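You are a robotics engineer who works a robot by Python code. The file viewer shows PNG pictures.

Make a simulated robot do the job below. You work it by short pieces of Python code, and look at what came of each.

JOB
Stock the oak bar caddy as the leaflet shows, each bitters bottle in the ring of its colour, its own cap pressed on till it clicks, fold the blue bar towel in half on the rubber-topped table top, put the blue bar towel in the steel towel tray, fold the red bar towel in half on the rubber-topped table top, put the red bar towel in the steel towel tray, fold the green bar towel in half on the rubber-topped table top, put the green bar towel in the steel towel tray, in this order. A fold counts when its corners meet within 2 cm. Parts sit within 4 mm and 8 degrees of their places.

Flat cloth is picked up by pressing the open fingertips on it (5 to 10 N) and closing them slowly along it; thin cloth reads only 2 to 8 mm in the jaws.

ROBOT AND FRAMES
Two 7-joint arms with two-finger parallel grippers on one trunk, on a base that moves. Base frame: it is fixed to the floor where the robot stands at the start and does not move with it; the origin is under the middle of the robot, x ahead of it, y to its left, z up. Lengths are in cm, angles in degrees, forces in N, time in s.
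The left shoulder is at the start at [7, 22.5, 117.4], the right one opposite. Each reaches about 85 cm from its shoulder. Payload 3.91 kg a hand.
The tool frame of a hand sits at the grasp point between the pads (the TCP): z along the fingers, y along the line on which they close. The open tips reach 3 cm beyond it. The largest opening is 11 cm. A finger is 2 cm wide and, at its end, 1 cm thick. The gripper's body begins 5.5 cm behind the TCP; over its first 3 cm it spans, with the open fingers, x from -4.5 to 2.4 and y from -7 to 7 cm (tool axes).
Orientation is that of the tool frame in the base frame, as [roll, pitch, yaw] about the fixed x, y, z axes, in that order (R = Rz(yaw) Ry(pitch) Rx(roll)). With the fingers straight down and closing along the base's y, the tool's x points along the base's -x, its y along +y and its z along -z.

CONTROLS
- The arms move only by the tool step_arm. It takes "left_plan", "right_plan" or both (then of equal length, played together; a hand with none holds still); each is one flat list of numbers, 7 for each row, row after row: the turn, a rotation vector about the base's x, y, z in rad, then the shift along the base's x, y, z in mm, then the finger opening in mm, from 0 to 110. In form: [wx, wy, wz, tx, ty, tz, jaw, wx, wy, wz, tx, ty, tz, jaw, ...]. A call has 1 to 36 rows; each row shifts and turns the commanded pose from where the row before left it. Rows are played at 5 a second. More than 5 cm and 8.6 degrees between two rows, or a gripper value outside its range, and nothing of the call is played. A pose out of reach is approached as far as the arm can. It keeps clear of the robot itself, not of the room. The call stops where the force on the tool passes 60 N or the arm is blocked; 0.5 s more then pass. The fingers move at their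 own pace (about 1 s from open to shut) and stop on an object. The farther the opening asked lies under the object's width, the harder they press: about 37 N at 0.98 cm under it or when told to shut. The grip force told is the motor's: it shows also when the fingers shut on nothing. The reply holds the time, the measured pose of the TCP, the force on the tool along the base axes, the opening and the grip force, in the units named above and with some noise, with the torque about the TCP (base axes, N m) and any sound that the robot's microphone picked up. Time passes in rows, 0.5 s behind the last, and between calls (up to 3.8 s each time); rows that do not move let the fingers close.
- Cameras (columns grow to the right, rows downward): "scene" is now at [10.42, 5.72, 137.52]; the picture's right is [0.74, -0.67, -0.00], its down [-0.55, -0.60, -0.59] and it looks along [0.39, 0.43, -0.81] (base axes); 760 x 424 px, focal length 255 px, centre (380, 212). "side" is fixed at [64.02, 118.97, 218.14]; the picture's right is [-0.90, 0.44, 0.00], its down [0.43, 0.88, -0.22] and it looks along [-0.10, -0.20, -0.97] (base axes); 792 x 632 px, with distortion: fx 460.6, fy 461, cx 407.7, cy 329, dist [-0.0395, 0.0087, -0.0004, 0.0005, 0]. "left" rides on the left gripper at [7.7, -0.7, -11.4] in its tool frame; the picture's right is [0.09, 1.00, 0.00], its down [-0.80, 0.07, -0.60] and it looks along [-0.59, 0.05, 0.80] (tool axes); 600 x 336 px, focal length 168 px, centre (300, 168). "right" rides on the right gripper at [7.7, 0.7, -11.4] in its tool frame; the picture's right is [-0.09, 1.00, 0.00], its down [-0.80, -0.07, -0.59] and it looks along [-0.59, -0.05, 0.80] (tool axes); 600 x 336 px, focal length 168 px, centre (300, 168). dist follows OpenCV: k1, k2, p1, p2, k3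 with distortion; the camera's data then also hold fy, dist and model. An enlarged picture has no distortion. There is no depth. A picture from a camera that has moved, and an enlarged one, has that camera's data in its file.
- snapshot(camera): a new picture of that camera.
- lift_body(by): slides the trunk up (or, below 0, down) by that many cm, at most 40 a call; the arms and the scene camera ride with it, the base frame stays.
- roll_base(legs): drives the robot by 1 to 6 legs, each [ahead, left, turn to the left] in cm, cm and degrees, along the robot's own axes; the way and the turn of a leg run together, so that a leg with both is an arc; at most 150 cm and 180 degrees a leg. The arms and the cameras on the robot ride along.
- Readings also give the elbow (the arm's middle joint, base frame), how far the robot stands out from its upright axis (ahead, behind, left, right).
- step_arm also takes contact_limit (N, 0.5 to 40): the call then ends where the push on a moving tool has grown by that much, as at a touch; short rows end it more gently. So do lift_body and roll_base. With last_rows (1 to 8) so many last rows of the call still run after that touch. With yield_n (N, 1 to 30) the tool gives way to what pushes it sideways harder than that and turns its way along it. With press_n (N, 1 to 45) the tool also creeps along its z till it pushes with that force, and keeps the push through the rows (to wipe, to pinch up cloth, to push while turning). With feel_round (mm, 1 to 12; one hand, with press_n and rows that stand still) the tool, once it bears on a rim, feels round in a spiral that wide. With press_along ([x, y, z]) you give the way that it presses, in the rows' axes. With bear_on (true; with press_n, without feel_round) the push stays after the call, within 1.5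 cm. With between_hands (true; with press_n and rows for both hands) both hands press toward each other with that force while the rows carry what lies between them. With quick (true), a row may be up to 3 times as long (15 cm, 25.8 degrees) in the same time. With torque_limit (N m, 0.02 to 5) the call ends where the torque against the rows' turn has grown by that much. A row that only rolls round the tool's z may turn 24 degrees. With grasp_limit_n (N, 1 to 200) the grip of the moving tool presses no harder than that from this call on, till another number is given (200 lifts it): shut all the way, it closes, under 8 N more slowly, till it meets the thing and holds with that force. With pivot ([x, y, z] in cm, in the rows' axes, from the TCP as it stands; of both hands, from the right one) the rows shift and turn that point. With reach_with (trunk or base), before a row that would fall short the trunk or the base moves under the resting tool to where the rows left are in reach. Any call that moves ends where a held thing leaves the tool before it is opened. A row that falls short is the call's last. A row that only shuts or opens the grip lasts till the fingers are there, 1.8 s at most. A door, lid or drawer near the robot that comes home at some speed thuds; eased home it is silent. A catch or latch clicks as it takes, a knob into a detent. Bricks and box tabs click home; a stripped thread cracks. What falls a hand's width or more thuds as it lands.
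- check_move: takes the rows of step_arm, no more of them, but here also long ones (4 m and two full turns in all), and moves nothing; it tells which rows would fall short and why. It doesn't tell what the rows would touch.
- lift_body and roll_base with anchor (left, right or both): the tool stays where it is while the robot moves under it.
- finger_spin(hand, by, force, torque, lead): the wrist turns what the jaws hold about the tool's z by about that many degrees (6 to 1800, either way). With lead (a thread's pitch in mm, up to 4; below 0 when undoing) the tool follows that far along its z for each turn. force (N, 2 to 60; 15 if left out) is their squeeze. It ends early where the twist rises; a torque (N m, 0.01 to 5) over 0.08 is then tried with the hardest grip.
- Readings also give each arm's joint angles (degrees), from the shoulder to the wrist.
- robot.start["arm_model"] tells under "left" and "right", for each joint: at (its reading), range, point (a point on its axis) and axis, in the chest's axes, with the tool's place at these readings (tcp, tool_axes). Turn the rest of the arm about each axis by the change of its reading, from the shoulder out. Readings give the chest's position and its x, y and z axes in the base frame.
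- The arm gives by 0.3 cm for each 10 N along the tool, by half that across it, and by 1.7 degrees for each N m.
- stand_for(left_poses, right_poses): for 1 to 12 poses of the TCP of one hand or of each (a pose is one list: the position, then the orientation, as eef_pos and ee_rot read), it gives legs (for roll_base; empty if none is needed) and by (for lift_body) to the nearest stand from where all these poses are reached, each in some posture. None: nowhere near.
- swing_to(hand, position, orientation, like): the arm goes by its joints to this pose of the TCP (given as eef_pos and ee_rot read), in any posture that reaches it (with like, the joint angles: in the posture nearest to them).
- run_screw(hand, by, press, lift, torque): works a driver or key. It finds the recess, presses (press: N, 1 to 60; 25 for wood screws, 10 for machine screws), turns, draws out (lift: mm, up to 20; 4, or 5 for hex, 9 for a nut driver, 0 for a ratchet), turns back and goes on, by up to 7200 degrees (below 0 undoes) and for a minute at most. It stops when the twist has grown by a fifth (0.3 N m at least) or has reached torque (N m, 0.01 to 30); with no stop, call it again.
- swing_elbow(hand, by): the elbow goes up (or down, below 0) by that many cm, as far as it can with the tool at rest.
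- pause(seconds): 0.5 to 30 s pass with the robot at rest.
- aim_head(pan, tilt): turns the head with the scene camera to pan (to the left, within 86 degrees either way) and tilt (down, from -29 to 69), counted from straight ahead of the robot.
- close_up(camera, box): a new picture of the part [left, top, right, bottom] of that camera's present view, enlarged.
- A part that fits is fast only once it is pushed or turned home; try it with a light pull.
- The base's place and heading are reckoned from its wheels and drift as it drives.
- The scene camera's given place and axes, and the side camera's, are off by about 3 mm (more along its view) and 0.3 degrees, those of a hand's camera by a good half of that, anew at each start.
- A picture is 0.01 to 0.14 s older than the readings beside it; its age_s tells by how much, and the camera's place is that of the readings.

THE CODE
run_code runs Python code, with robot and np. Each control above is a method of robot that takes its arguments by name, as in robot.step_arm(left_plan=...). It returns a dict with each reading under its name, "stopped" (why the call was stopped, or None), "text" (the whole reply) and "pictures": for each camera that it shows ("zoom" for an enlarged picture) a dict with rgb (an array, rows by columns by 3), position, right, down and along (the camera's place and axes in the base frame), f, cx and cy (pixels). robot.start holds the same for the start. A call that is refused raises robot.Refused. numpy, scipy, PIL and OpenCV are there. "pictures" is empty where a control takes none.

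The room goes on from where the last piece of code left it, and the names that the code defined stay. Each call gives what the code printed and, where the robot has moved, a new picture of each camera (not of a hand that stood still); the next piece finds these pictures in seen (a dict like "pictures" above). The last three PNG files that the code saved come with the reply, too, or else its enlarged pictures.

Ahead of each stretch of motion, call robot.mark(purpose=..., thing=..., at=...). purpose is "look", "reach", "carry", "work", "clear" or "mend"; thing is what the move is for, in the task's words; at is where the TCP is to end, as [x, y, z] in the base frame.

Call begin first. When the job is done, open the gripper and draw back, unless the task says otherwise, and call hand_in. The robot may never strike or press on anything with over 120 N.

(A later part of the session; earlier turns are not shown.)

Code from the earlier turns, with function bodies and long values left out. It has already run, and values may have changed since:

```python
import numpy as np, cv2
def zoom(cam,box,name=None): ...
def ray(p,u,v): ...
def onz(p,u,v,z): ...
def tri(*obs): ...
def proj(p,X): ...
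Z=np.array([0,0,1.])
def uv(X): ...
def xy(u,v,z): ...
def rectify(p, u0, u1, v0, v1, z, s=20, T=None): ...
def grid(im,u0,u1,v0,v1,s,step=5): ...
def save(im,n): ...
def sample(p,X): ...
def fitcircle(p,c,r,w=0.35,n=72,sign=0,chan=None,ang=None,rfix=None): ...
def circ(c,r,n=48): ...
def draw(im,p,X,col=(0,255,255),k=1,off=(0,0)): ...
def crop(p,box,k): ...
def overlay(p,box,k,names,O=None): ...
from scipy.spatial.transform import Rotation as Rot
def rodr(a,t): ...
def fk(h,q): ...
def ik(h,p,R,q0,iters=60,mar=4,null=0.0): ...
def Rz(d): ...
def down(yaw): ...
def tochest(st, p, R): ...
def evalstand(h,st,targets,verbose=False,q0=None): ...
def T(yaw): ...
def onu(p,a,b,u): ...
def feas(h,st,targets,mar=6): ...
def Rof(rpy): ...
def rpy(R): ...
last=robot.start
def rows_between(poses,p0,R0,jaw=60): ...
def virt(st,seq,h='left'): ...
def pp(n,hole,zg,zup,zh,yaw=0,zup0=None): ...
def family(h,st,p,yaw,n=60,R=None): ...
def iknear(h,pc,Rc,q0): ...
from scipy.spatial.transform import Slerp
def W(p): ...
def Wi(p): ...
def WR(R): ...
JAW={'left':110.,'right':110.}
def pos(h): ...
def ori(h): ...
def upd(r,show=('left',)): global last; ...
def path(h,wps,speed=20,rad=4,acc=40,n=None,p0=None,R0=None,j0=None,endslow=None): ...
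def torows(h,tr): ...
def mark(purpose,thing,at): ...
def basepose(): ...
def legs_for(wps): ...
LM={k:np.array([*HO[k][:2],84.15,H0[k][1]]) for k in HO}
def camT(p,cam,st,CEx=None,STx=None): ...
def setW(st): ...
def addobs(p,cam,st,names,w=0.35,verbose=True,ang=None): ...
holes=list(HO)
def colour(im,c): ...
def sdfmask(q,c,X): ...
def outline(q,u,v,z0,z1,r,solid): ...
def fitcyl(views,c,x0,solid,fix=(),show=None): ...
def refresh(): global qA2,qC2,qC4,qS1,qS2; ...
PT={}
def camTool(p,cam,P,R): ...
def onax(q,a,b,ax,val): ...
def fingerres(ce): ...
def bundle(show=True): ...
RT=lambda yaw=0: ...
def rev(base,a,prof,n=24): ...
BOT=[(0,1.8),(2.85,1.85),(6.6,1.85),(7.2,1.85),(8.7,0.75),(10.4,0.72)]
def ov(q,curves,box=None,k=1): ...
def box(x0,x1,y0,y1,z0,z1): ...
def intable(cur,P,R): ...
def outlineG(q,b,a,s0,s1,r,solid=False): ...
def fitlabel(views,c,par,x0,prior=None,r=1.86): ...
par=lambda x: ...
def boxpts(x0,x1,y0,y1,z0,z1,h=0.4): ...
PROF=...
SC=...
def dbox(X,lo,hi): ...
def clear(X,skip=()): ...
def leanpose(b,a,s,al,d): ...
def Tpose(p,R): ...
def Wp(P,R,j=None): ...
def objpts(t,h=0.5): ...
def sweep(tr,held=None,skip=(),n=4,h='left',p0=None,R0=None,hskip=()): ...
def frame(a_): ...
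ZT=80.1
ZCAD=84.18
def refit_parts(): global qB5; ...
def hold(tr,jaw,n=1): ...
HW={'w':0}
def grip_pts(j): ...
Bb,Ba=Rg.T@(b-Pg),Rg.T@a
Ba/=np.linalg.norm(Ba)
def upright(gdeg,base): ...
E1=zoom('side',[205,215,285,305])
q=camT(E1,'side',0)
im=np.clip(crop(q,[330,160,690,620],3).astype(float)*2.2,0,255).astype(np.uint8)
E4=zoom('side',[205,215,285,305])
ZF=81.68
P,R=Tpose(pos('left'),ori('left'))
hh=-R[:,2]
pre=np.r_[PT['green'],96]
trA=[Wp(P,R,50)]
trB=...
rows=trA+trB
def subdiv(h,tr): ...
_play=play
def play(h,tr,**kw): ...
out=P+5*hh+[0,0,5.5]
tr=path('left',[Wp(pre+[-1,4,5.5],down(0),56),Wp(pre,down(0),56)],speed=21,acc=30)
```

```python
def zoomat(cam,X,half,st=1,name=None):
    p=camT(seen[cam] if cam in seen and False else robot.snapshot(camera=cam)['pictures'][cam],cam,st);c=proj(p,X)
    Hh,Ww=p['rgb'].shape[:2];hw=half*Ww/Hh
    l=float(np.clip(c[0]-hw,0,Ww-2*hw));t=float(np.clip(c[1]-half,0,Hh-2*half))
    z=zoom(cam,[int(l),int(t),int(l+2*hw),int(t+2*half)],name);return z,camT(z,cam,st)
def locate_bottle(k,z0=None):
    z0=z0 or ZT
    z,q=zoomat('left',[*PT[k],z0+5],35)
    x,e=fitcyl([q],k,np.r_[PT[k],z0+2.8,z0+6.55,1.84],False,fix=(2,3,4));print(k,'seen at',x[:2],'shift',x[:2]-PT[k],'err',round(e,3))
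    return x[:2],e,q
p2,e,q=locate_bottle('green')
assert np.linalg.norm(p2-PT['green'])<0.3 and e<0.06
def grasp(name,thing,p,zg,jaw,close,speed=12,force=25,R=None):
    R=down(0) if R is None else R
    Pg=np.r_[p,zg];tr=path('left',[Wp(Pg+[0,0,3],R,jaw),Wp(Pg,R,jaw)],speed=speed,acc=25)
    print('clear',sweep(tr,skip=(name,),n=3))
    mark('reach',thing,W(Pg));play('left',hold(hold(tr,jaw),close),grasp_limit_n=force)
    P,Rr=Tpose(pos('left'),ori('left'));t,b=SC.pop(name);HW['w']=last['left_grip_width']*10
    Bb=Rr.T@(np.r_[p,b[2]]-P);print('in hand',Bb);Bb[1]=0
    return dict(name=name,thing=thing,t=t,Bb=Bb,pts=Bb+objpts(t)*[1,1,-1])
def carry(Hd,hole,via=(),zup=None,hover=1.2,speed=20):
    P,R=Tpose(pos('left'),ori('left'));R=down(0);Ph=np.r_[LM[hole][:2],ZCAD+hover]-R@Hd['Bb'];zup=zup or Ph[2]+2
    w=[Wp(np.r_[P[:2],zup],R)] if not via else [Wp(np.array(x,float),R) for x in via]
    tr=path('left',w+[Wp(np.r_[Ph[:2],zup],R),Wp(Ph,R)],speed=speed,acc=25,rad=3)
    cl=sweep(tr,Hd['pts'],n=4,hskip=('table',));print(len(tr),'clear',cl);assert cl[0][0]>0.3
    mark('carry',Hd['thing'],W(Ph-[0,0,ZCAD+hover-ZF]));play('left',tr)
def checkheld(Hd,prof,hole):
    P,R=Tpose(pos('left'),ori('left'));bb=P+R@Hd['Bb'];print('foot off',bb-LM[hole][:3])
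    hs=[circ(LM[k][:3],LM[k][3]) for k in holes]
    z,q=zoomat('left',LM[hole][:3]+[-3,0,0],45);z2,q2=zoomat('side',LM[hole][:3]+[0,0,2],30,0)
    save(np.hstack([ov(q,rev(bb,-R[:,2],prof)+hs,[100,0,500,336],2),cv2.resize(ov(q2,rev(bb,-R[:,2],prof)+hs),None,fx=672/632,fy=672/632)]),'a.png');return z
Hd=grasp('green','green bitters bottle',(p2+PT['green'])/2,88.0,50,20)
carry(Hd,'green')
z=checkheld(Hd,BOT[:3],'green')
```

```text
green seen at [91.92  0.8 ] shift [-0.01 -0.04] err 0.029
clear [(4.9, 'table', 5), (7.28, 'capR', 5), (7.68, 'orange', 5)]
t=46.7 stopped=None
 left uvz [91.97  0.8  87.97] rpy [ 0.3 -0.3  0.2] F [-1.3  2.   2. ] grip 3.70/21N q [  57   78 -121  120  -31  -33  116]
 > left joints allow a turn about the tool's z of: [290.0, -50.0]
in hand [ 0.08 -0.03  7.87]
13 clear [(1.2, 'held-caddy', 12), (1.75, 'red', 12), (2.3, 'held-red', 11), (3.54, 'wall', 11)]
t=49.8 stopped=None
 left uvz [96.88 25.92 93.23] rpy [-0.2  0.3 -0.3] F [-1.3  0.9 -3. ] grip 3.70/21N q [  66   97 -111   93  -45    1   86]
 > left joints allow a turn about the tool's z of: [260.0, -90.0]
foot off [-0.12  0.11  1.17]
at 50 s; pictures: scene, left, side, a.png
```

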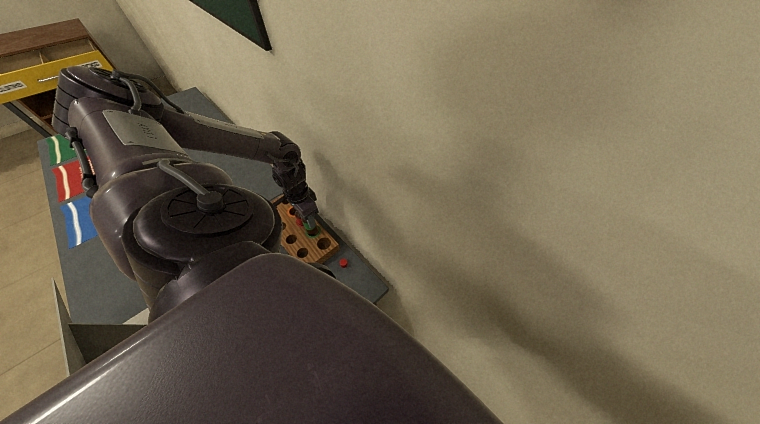

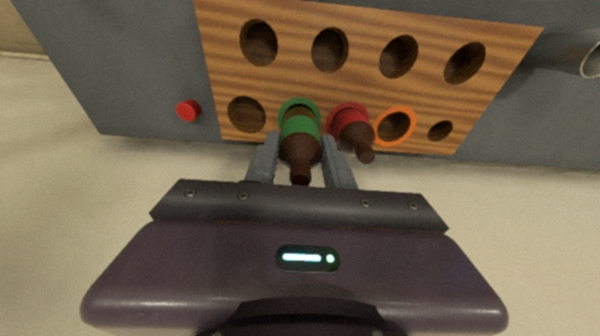

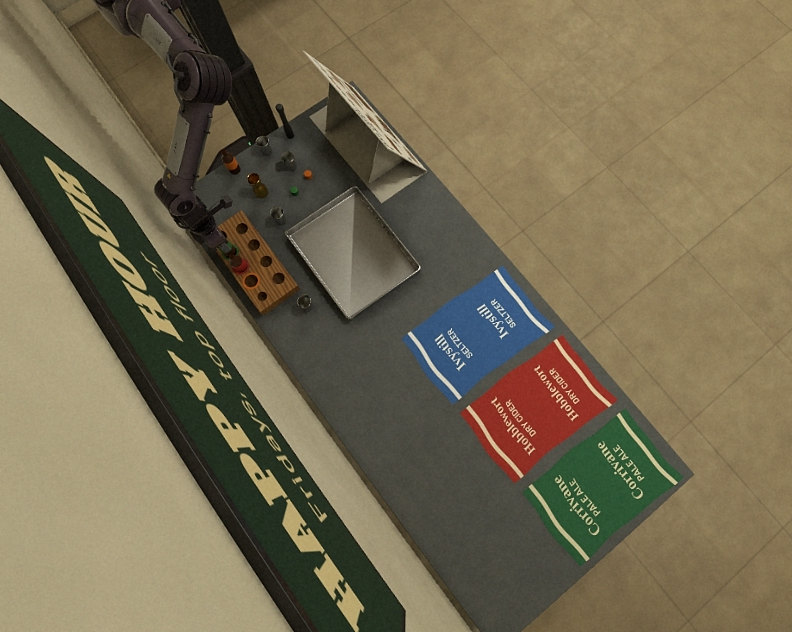

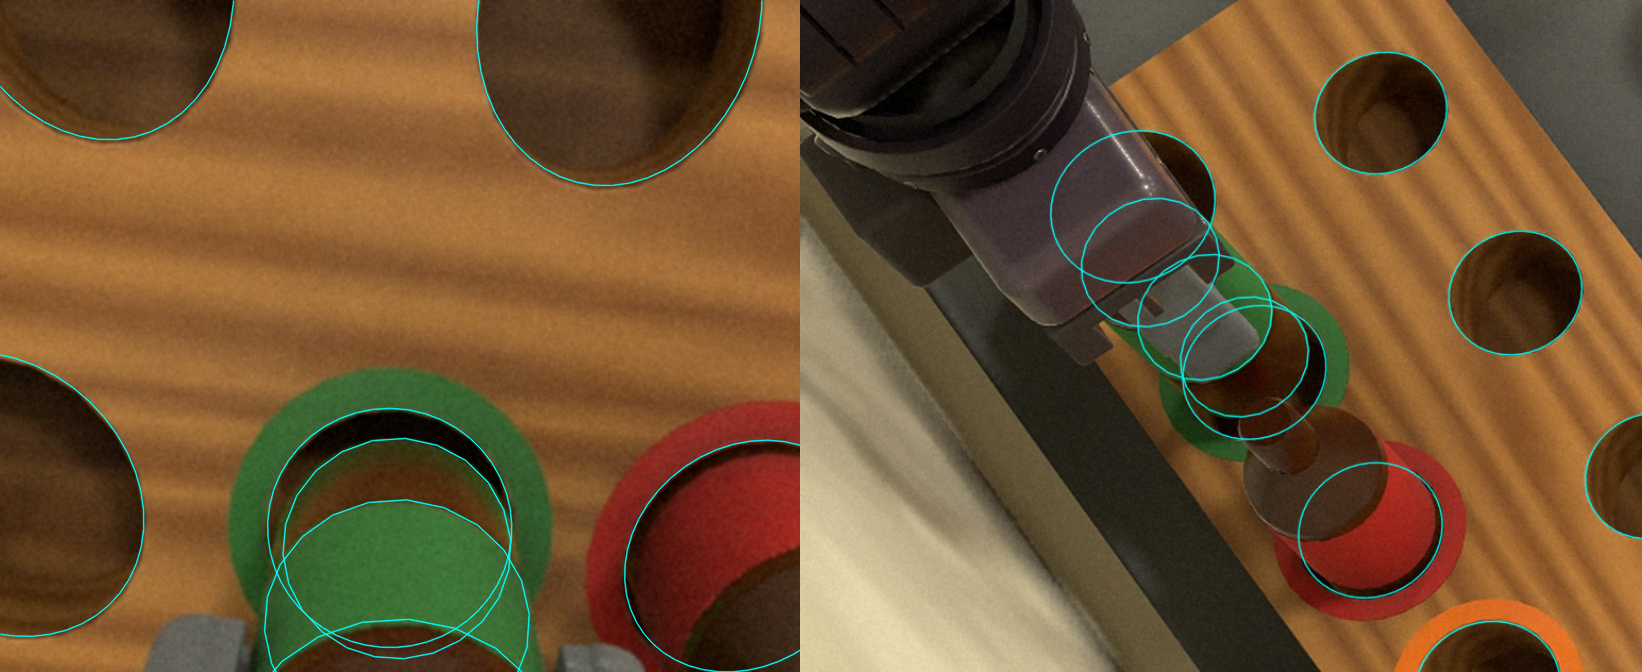

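```python
z1=zoom('left',[215,5,375,145]);z2=zoom('left',[365,20,500,150])
addobs(z1,'left',1,['c4','c3','jig'],w=0.3);addobs(z2,'left',1,['c2','c1','mud','orange'],w=0.3)
def lower(Hd,hole,dz=-0.05,limit=10,off=(0,0)):
    P,R=Tpose(pos('left'),ori('left'));R=down(0);Pi=np.r_[LM[hole][:2]+off,ZF+dz]-R@Hd['Bb']
    tr=path('left',[Wp(np.r_[Pi[:2],P[2]-0.7],R),Wp(Pi,R)],speed=2.5,acc=12,rad=0.3)
    mark('carry',Hd['thing'],W(Pi));r=play('left',tr,contact_limit=limit)
    P,R=Tpose(pos('left'),ori('left'));f=P+R@Hd['Bb'];print('foot',f-np.r_[LM[hole][:2],ZF]);return f[2]-ZF
def release(Hd,hole,jaw,zup,kindname=None):
    P,R=Tpose(pos('left'),ori('left'));SC[Hd['name']]=(kindname or Hd['t'],np.r_[LM[hole][:2],ZF]);HW['w']=0
    out=np.r_[P[:2],zup];tr=[Wp(P,R,jaw)]+path('left',[Wp(out,down(0),jaw)],speed=20,acc=40,j0=jaw)
    print('clear',sweep(tr,n=3))
    mark('clear',Hd['thing'],W(out));play('left',tr)
d=lower(Hd,'green')
```

```text
left c4 0.03 -0.01 r0.00 e0.008 | c3 0.03 0.01 r0.00 e0.008 | jig 0.04 0.00 r-0.01 e0.012
left c2 0.03 0.02 r0.00 e0.008 | c1 0.04 0.02 r0.01 e0.008 | mud 0.03 0.03 r-0.01 e0.014 | orange 0.04 0.01 r-0.00 e0.013
t=51.9 stopped=None
 left uvz [96.94 25.73 89.58] rpy [0.2 0.  0.2] F [0.6 1.2 1.4] grip 3.70/21N q [  62   92 -114   89  -38    1   89]
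 > left joints allow a turn about the tool's z of: [260.0, -80.0]
foot [-0.02 -0.03  0.03]
at 52 s; pictures: scene, left, side, 133_zoom.png, 134_zoom.png
```

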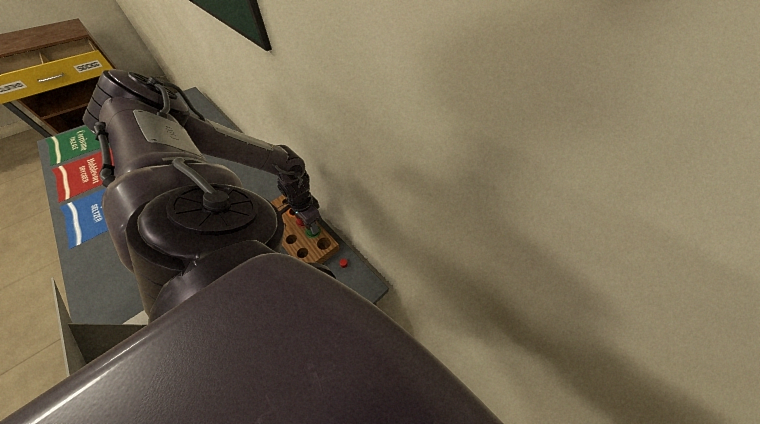

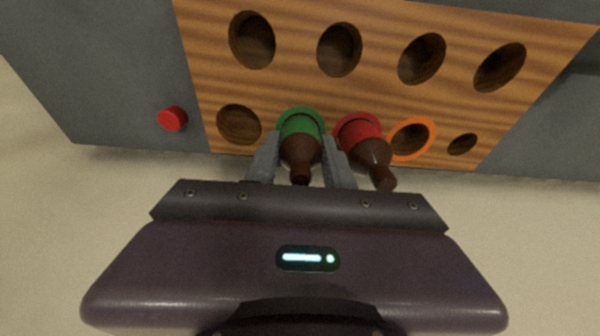

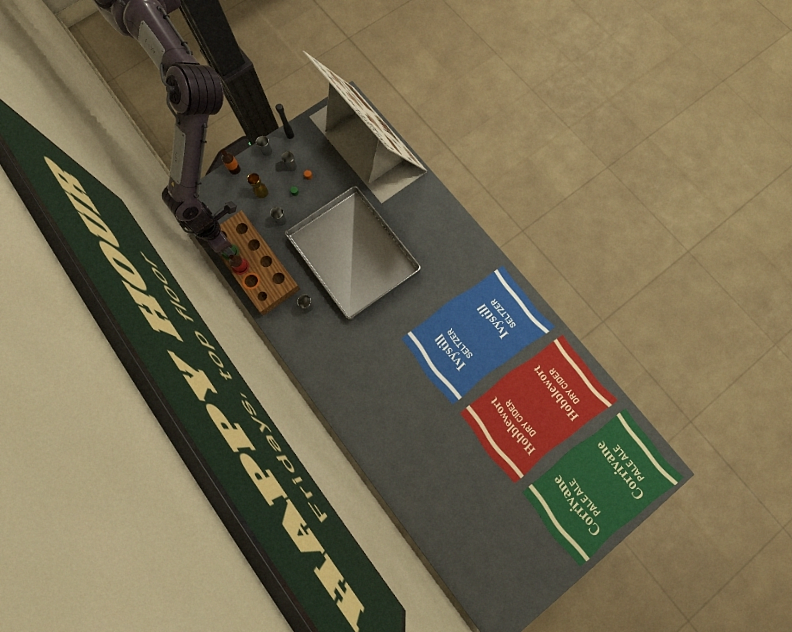

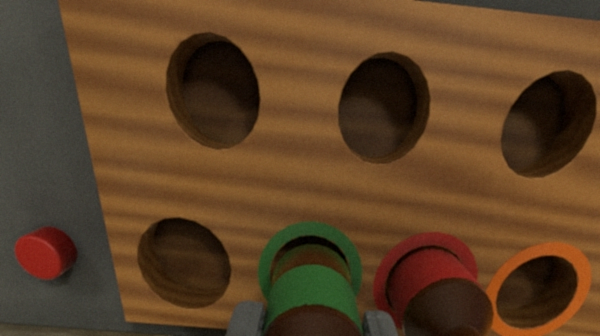

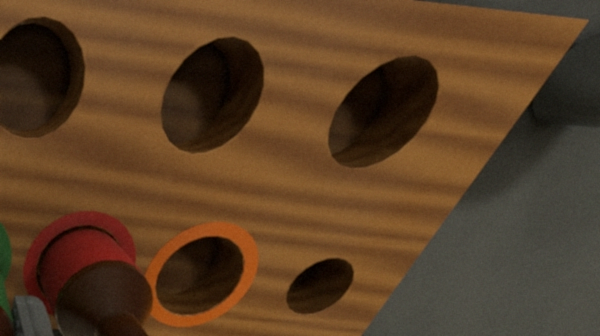

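```python
release(Hd,'green',44,96.3)
pre=np.r_[PT['orange'],94.8]
tr=path('left',[Wp(np.r_[88,10,97.5],down(0),52),Wp(pre,down(0),54)],speed=21,acc=25,rad=12);print(len(tr),sweep(tr,n=4))
print(robot.check_move(left_plan=torows('left',tr+[Wp(np.r_[PT['orange'],88],down(0),50)]))['text'])
mark('reach','orange bitters bottle',W(np.r_[PT['orange'],88]))
play('left',tr)
p2,e,q=locate_bottle('orange')
```

```text
clear [(0.3, 'green', 0), (0.39, 'red', 0), (2.39, 'caddy', 0)]
t=53.9 stopped=None
 left uvz [96.95 25.74 96.25] rpy [-0.1  0.2  0.2] F [-1.7  0.9 -0.1] grip 4.40/0N q [  66  101 -105   97  -51    0   86]
 > left joints allow a turn about the tool's z of: [260.0, -90.0]
12 [(1.25, 'green', 1), (1.68, 'orange', 9), (2.45, 'red', 0), (3.62, 'wall', 0)]
every row is in reach
t=56.7 stopped=None
 left uvz [79.89 -0.84 94.86] rpy [-0.1 -0.  -0.1] F [-1.3  2.1 -1.7] grip 5.19/0N q [  40   98 -124  139   -8  -43   91]
 > left joints allow a turn about the tool's z of: [260.0, -80.0]
orange seen at [79.77 -0.85] shift [-0.08 -0.02] err 0.033
at 57 s; pictures: scene, left, side, 144_zoom.png
```

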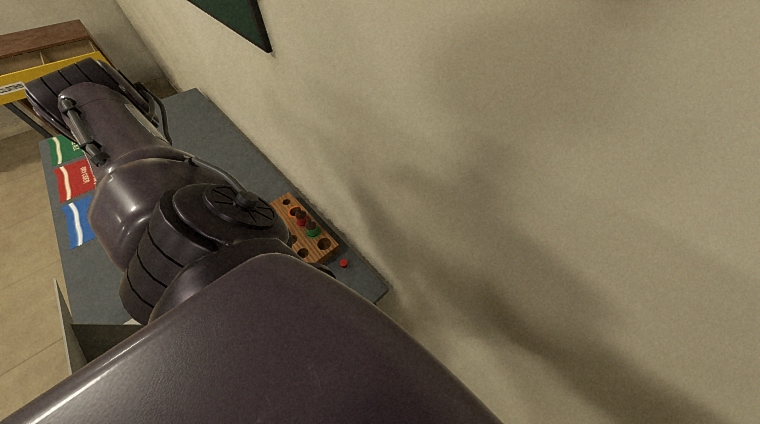

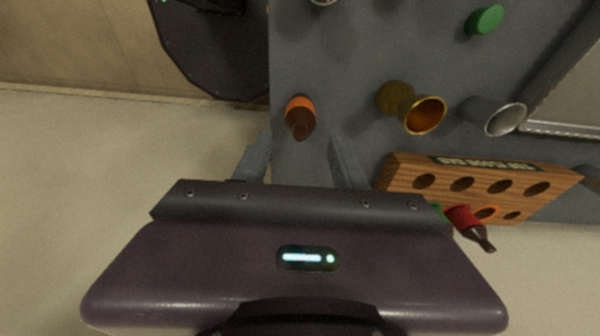

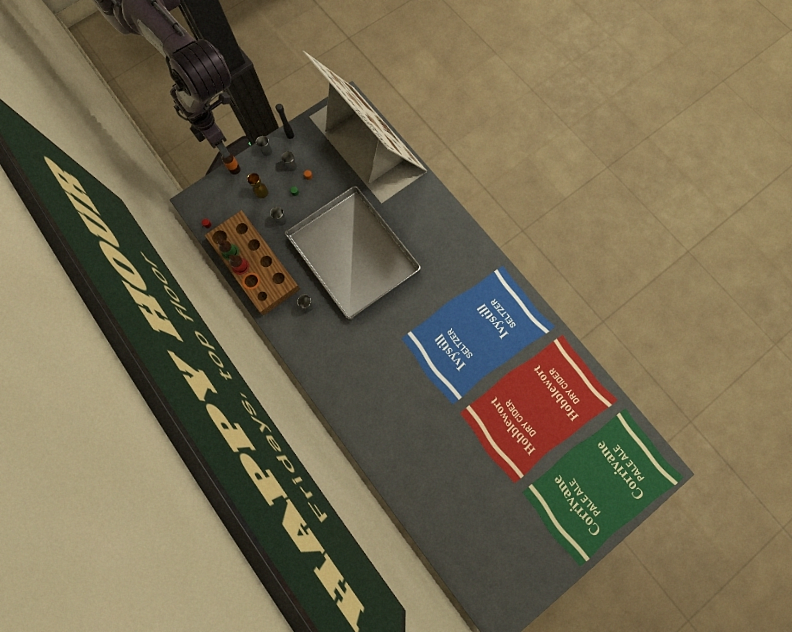

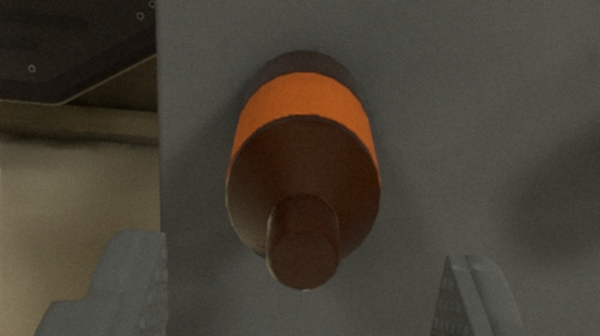

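```python
z,q=zoomat('left',[*PT['capG'],ZT+1],25);x,e=fitcyl([q],'green',np.r_[PT['capG'],ZT,ZT+2.0,1.19],True,fix=(2,3,4));print('capG',x,e)
Hd=grasp('orange','orange bitters bottle',p2*0.7+PT['orange']*0.3,88.0,50,20)
carry(Hd,'orange',via=[(80.2,-0.4,91.5),(87.5,9,95),(89.8,36.5,95.2)])
z=checkheld(Hd,BOT[:3],'orange')
```

```text
capG [68.59 18.77 80.1  82.1   1.19] 0.03686808341611882
clear [(4.9, 'table', 5), (6.78, 'jig', 3), (9.37, 'cupC', 4)]
t=59.9 stopped=None
 left uvz [79.78 -0.88 88.05] rpy [ 0.3 -0.1 -0.1] F [-1.   2.3 -1.2] grip 3.70/21N q [  37   83 -126  126   -1  -43   96]
 > left joints allow a turn about the tool's z of: [270.0, -70.0]
in hand [-0.01 -0.    7.95]
17 clear [(1.2, 'held-caddy', 16), (1.78, 'red', 16), (2.24, 'held-red', 14), (3.61, 'wall', 15)]
t=64.2 stopped=None
 left uvz [96.88 37.83 93.29] rpy [-0.1  0.  -0. ] F [-2.1  0.2 -3.4] grip 3.67/22N q [ 44  89 -92  65 -44  18  74]
 > left joints allow a turn about the tool's z of: [240.0, -90.0]
foot off [-0.01  0.03  1.13]
at 64 s; pictures: scene, left, side, a.png
```

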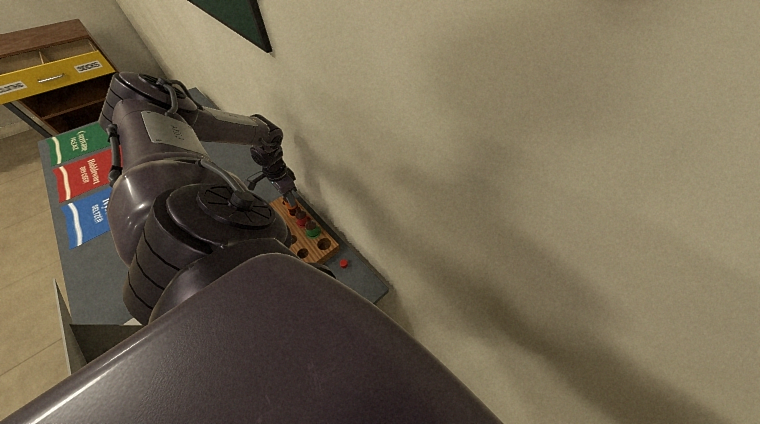

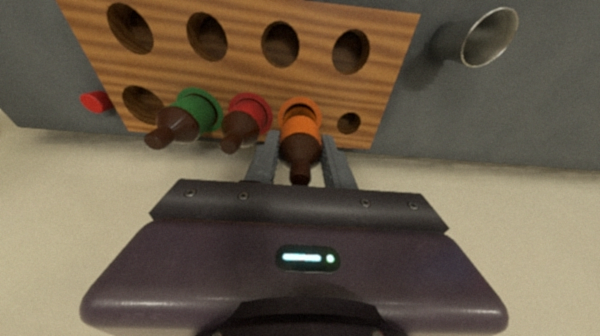

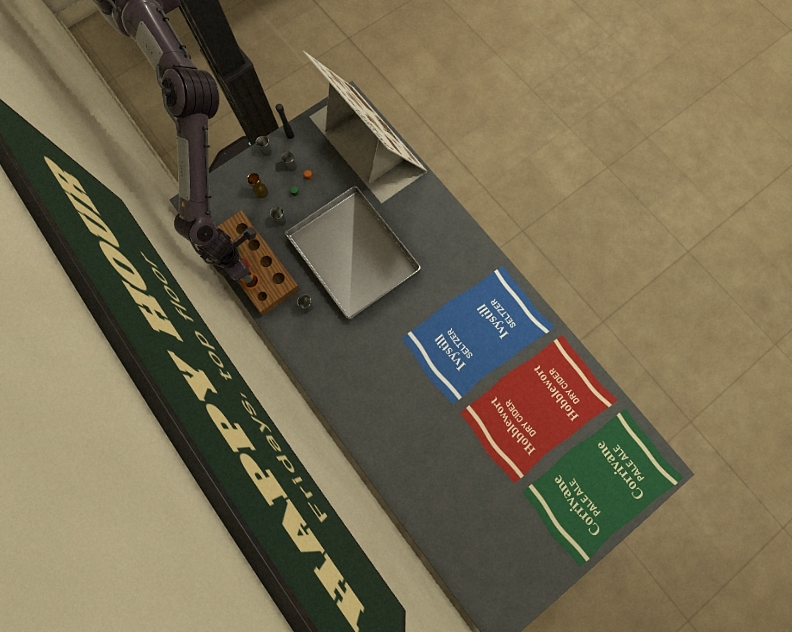

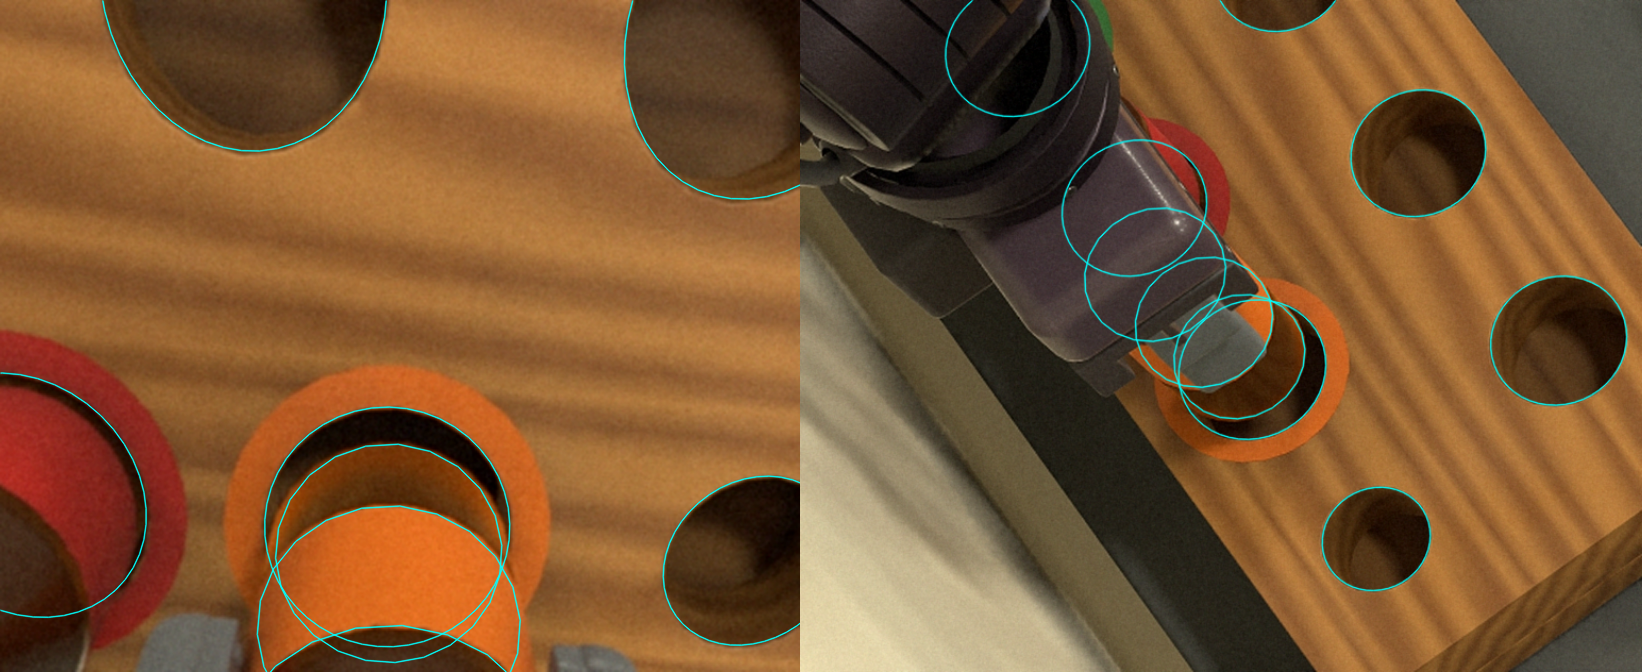

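```python
zc=zoom('left',[440,0,540,75])
z1=zoom('left',[170,0,385,140]);addobs(z1,'left',1,['c3','c2','c1','mud'],w=0.3)
d=lower(Hd,'orange',off=(0.03,0.02))
assert d<0.3
release(Hd,'orange',44,96.6)
pre=np.r_[PT['capR'],90.5]
tr=path('left',[Wp(np.r_[96.5,33,97.5],down(0),44),Wp(np.r_[97,17,97.5],down(0),42),Wp(pre+[0,0,3],down(0),40),Wp(pre,down(0),40)],speed=21,acc=30,rad=4);print(len(tr),sweep(tr,n=5))
mark('reach','red cap',W(np.r_[PT['capR'],83.45]))
play('left',tr)
def locate_cap(k,c):
    z,q=zoomat('left',[*PT[k],ZT+1],28)
    x,e=fitcyl([q],c,np.r_[PT[k],ZT,ZT+2.0,1.19],True,fix=(2,));print(k,'seen at',x,'shift',x[:2]-PT[k],'err',round(e,3))
    save(ov(q,rev([*x[:2],ZT],Z,[(0,x[4]),(x[3]-ZT,x[4])]),None,2),'a.png')
    return x[:2],e
p2,e=locate_cap('capR','red')
```

```text
left c3 0.02 -0.02 r0.01 e0.007 | c2 0.01 -0.01 r0.00 e0.009 | c1 0.02 0.00 r0.00 e0.008 | mud 0.02 0.01 r0.00 e0.009
t=66.5 stopped=None
 left uvz [96.97 37.75 89.66] rpy [-0.2 -0.1 -0. ] F [-0.8 -0.9  1.7] grip 3.67/22N q [ 40  83 -94  59 -39  20  76]
 > left joints allow a turn about the tool's z of: [250.0, -100.0]
foot [ 0.09 -0.07  0.03]
clear [(0.3, 'orange', 0), (0.35, 'red', 0), (2.47, 'caddy', 0)]
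t=68.5 stopped=None
 left uvz [96.98 37.8  96.58] rpy [-0.1  0.  -0. ] F [-2.4 -1.2 -1.6] grip 4.38/0N q [ 45  94 -88  69 -49  17  72]
 > left joints allow a turn about the tool's z of: [240.0, -100.0]
11 [(1.71, 'orange', 1), (1.79, 'red', 1), (2.36, 'green', 5), (2.6, 'wall', 9), (3.94, 'caddy', 10)]
t=71.7 stopped=None
 left uvz [97.86 10.59 90.44] rpy [ 0.  0. -0.] F [-1.6  1.2 -0.6] grip 4.07/0N q [ 44  87 -95 110 -42 -17 106]
 > left joints allow a turn about the tool's z of: [270.0, -60.0]
capR seen at [97.94 10.59 80.1  81.9   1.19] shift [0.04 0.01] err 0.02
at 72 s; pictures: scene, left, side, a.png
```

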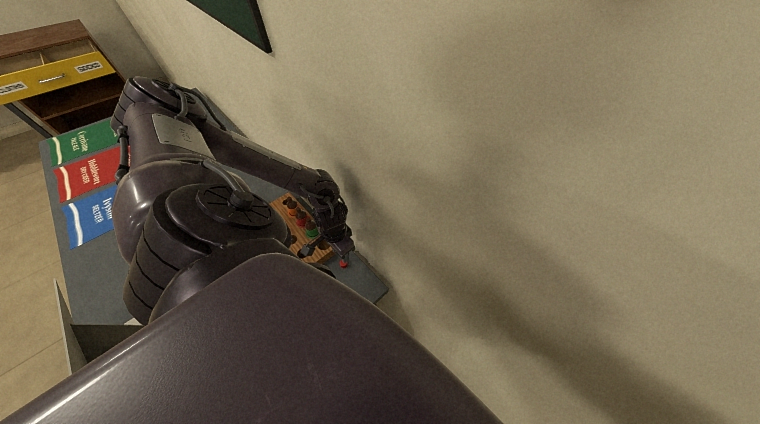

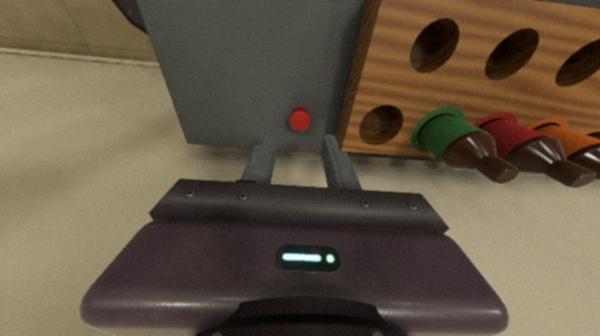

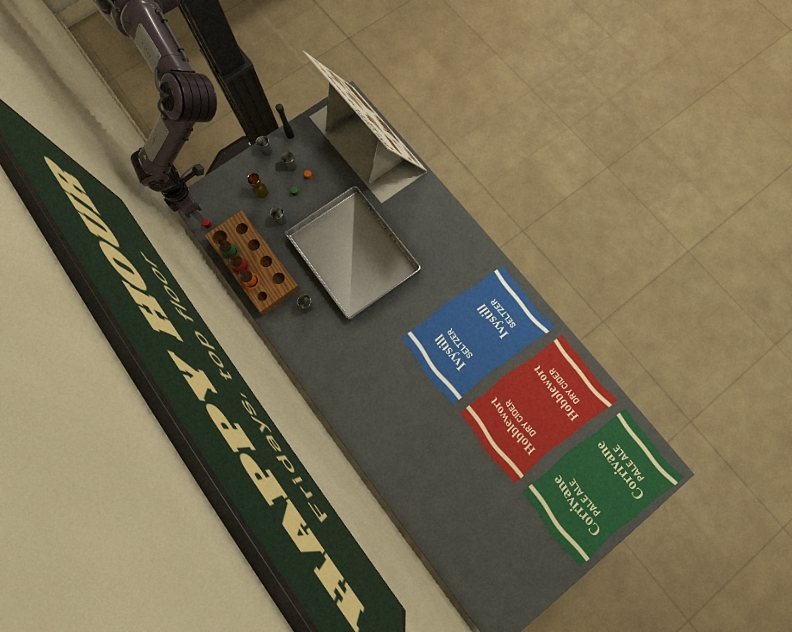

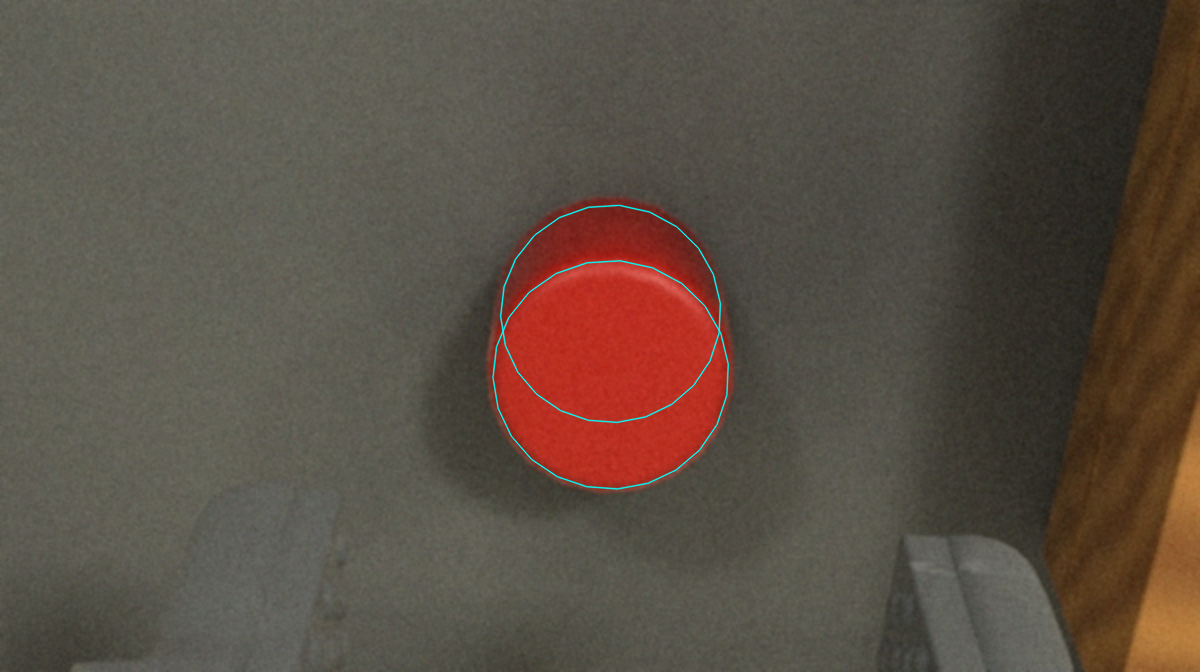

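```python
N1=zoom('side',[215,232,275,294]);N2=zoom('left',[400,100,600,200]);N3=zoom('scene',[272,188,332,246])
qN1,qN2,qN3=camT(N1,'side',0),camT(N2,'left',1),camT(N3,'scene',1)
BOT=[(0,1.8),(2.8,1.86),(6.55,1.86),(7.1,1.85),(8.7,0.78),(10.1,0.78),(10.4,0.68)]
for k in ('green','red','orange'):
    x,e=fitcyl([qN1],k,np.r_[LM[k][:2],ZF+2.8,ZF+6.55,1.85],False,fix=(2,3,4)) if False else (None,None)
cur=sum([rev([*LM[k][:2],ZF],Z,BOT[2:]) for k in ('green','red','orange')],[])
save(ov(qN1,cur,[200,0,600,400],3),'a.png');save(ov(qN2,cur,None,2),'b.png');save(ov(qN3,cur,[200,0,600,424],2),'c.png')
```

```text
at 72 s; pictures: a.png, b.png, c.png
```

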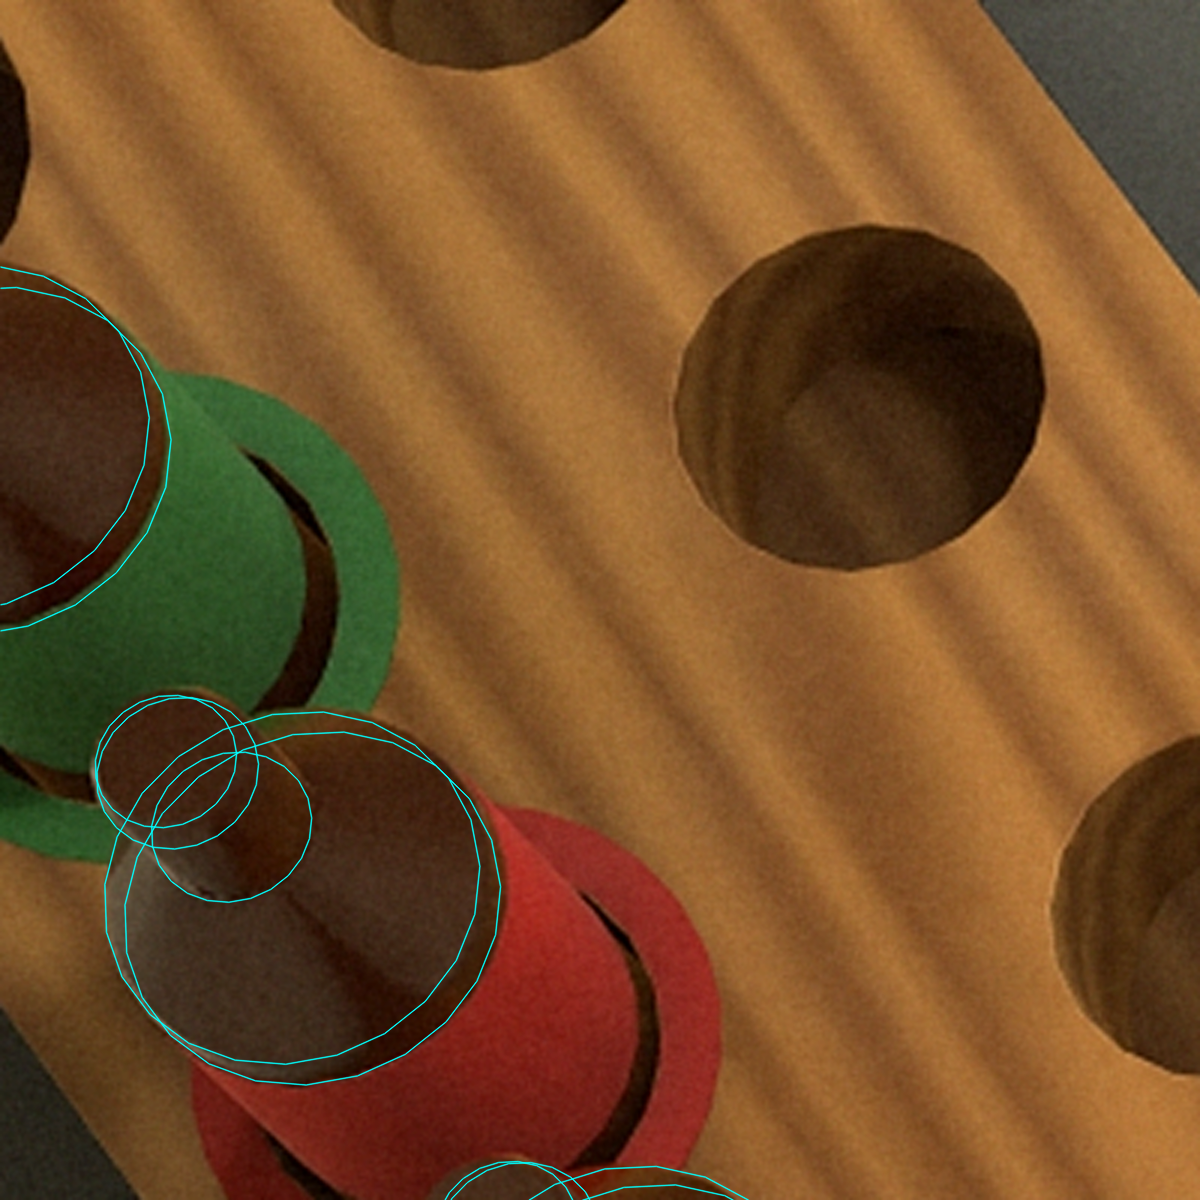

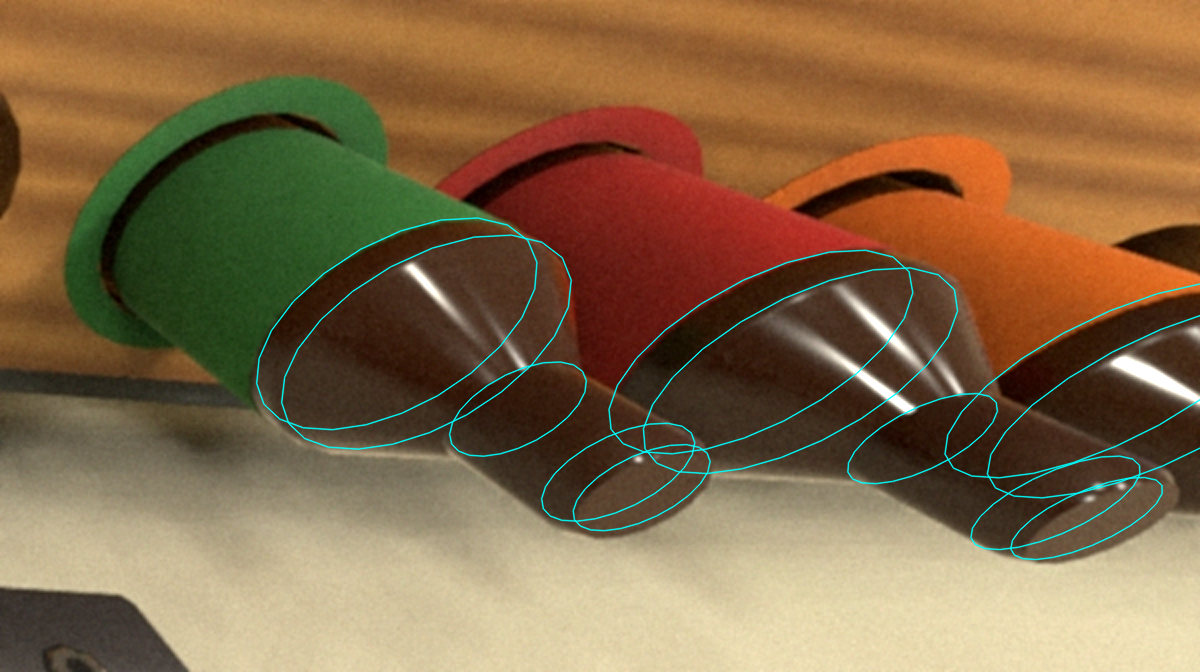

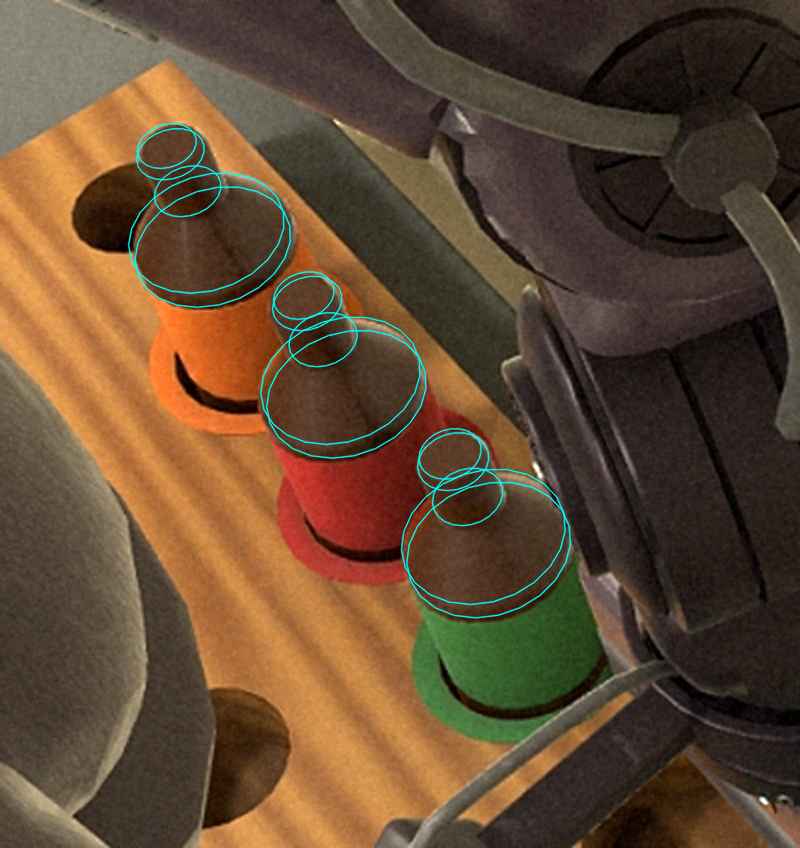

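```python
PROF['cap']=[(0,1.24),(2.0,1.24)];PROF['bottle']=[(0,1.86),(7.1,1.86),(8.7,0.84),(10.42,0.84)]
NECK={'red':LM['red'][:2]+[-0.04,0.0],'green':LM['green'][:2]+[0.03,-0.02],'orange':LM['orange'][:2]+[0.09,-0.03]};ZN=ZF+10.42
Hd=grasp('capR','red cap',np.array([97.91,10.59]),83.45,38,0,force=200)
def carrycap(Hd,k,via,hover=0.6):
    R=down(0);Ph=np.r_[NECK[k],ZN+hover]-R@Hd['Bb']
    tr=path('left',[Wp(np.array(x,float),R) for x in via]+[Wp(Ph+[0,0,1.8],R),Wp(Ph,R)],speed=20,acc=25,rad=3)
    cl=sweep(tr,Hd['pts'],n=5,skip=('table',));print(len(tr),'clear',cl);assert cl[0][0]>0.3
    mark('carry',Hd['thing'],W(Ph));play('left',tr)
    P,R=Tpose(pos('left'),ori('left'));bb=P+R@Hd['Bb'];print('cap off',bb-np.r_[NECK[k],ZN])
    z,q=zoomat('left',np.r_[NECK[k],ZN-1],32);z2,q2=zoomat('side',np.r_[NECK[k],ZN],22,0)
    cur=rev(bb,-R[:,2],PROF['cap'])+rev([*NECK[k],ZF],Z,[(6.55,1.86),(8.7,0.83)])
    save(np.hstack([ov(q,cur,[100,0,500,336],2),cv2.resize(ov(q2,cur),None,fx=672/632,fy=672/632)]),'a.png');return q
q=carrycap(Hd,'red',[(97.8,10.8,90),(97.3,17,98)])
```

```text
clear [(0.35, 'table', 5), (1.61, 'caddy', 4), (2.59, 'wall', 3)]
t=73.9 stopped=None
 left uvz [97.96 10.57 83.47] rpy [ 0.   0.1 -0. ] F [-0.9  0.7 -1.1] grip 2.38/37N q [ 39  77 -97  97 -33 -17 103]
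 > left joints allow a turn about the tool's z of: [280.0, -70.0]
in hand [0.04 0.02 3.37]
13 clear [(0.7, 'held-red', 12), (1.03, 'red', 12), (2.3, 'caddy', 1), (2.44, 'held-green', 9), (2.52, 'wall', 0)]
t=77.0 stopped=None
 left uvz [96.86 31.84 96.02] rpy [ 0.2 -0.1  0.4] F [-1.3  0.2 -1.2] grip 2.38/37N q [ 47  98 -92  85 -46   9  81]
 > left joints allow a turn about the tool's z of: [250.0, -90.0]
cap off [-0.01  0.07  0.55]
at 77 s; pictures: scene, left, side, a.png
```

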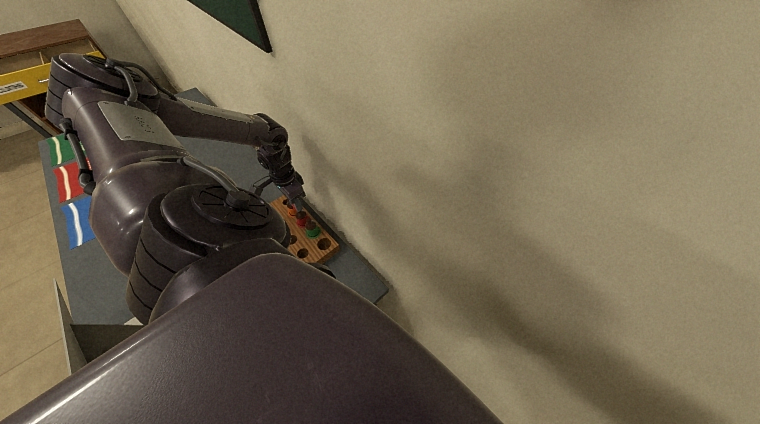

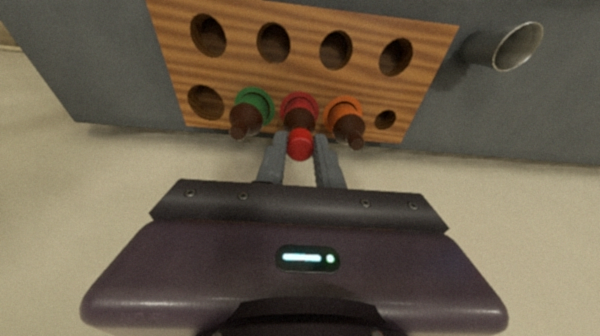

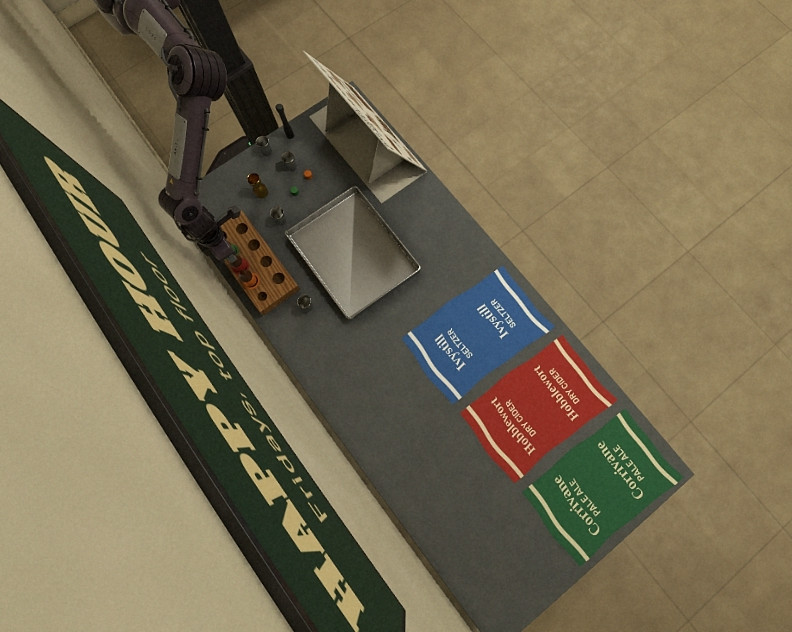

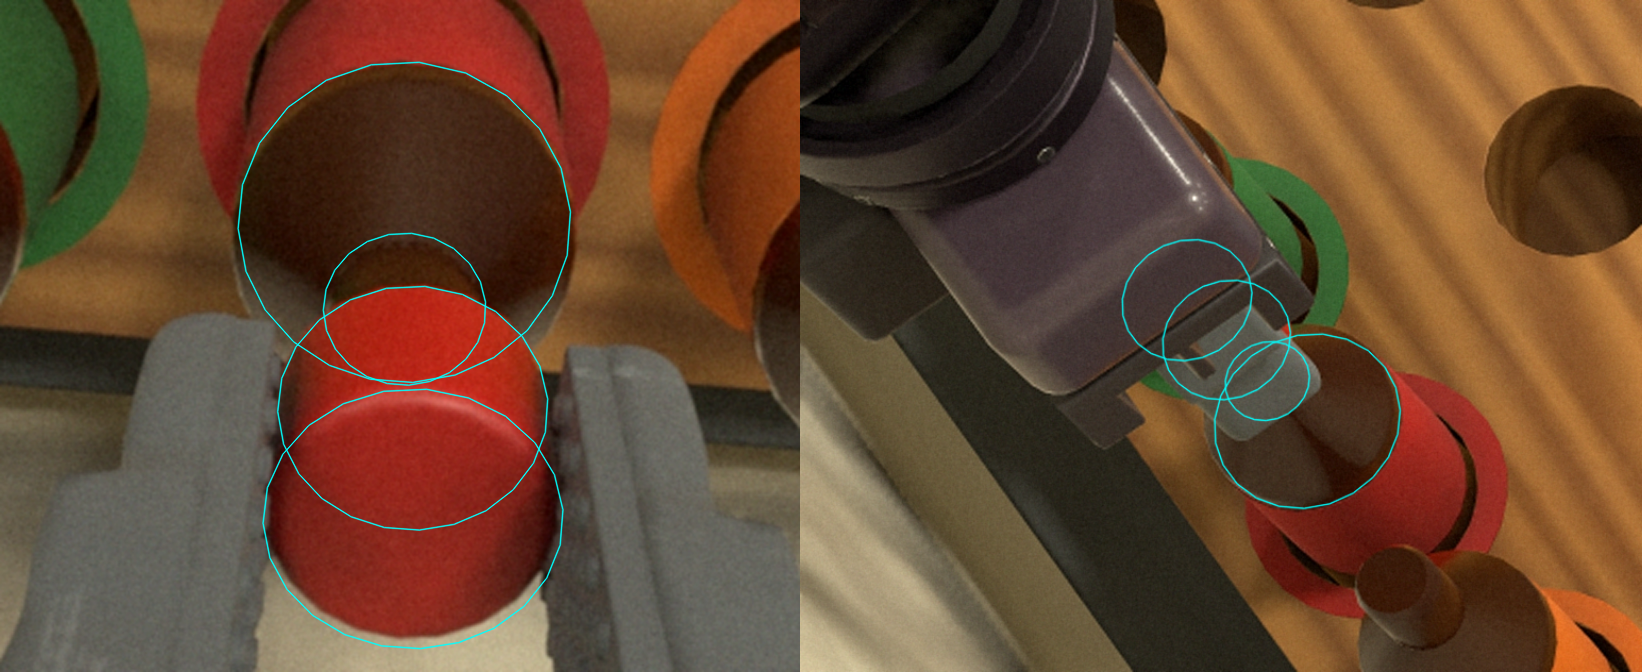

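```python
def presscap(Hd,k,limit=28,depth=2.8,speed=1.8):
    P,R=Tpose(pos('left'),ori('left'));R=down(0);Pi=np.r_[NECK[k],ZN-depth]-R@Hd['Bb']
    tr=path('left',[Wp(np.r_[Pi[:2],P[2]-0.3],R),Wp(Pi,R)],speed=speed,acc=12,rad=0.15)
    mark('work',Hd['thing'],W(Pi+[0,0,depth-1.7]));r=play('left',tr,contact_limit=limit)
    P,R=Tpose(pos('left'),ori('left'));f=P+R@Hd['Bb'];print('cap bottom',f-np.r_[NECK[k],ZN]);return r
r=presscap(Hd,'red')
z,q=zoomat('left',np.r_[NECK['red'],ZN-1],32,name='a.png')
```

```text
t=79.5 stopped=None
 left uvz [96.93 31.77 93.71] rpy [ 0.4 -0.4  0.1] F [-2.4  0.9 20.4] grip 2.38/37N q [ 45  94 -93  81 -42   9  82]
 > left joints allow a turn about the tool's z of: [250.0, -90.0]
 > heard: snap
cap bottom [ 0.07  0.01 -1.76]
at 80 s; pictures: scene, left, side, a.png
```

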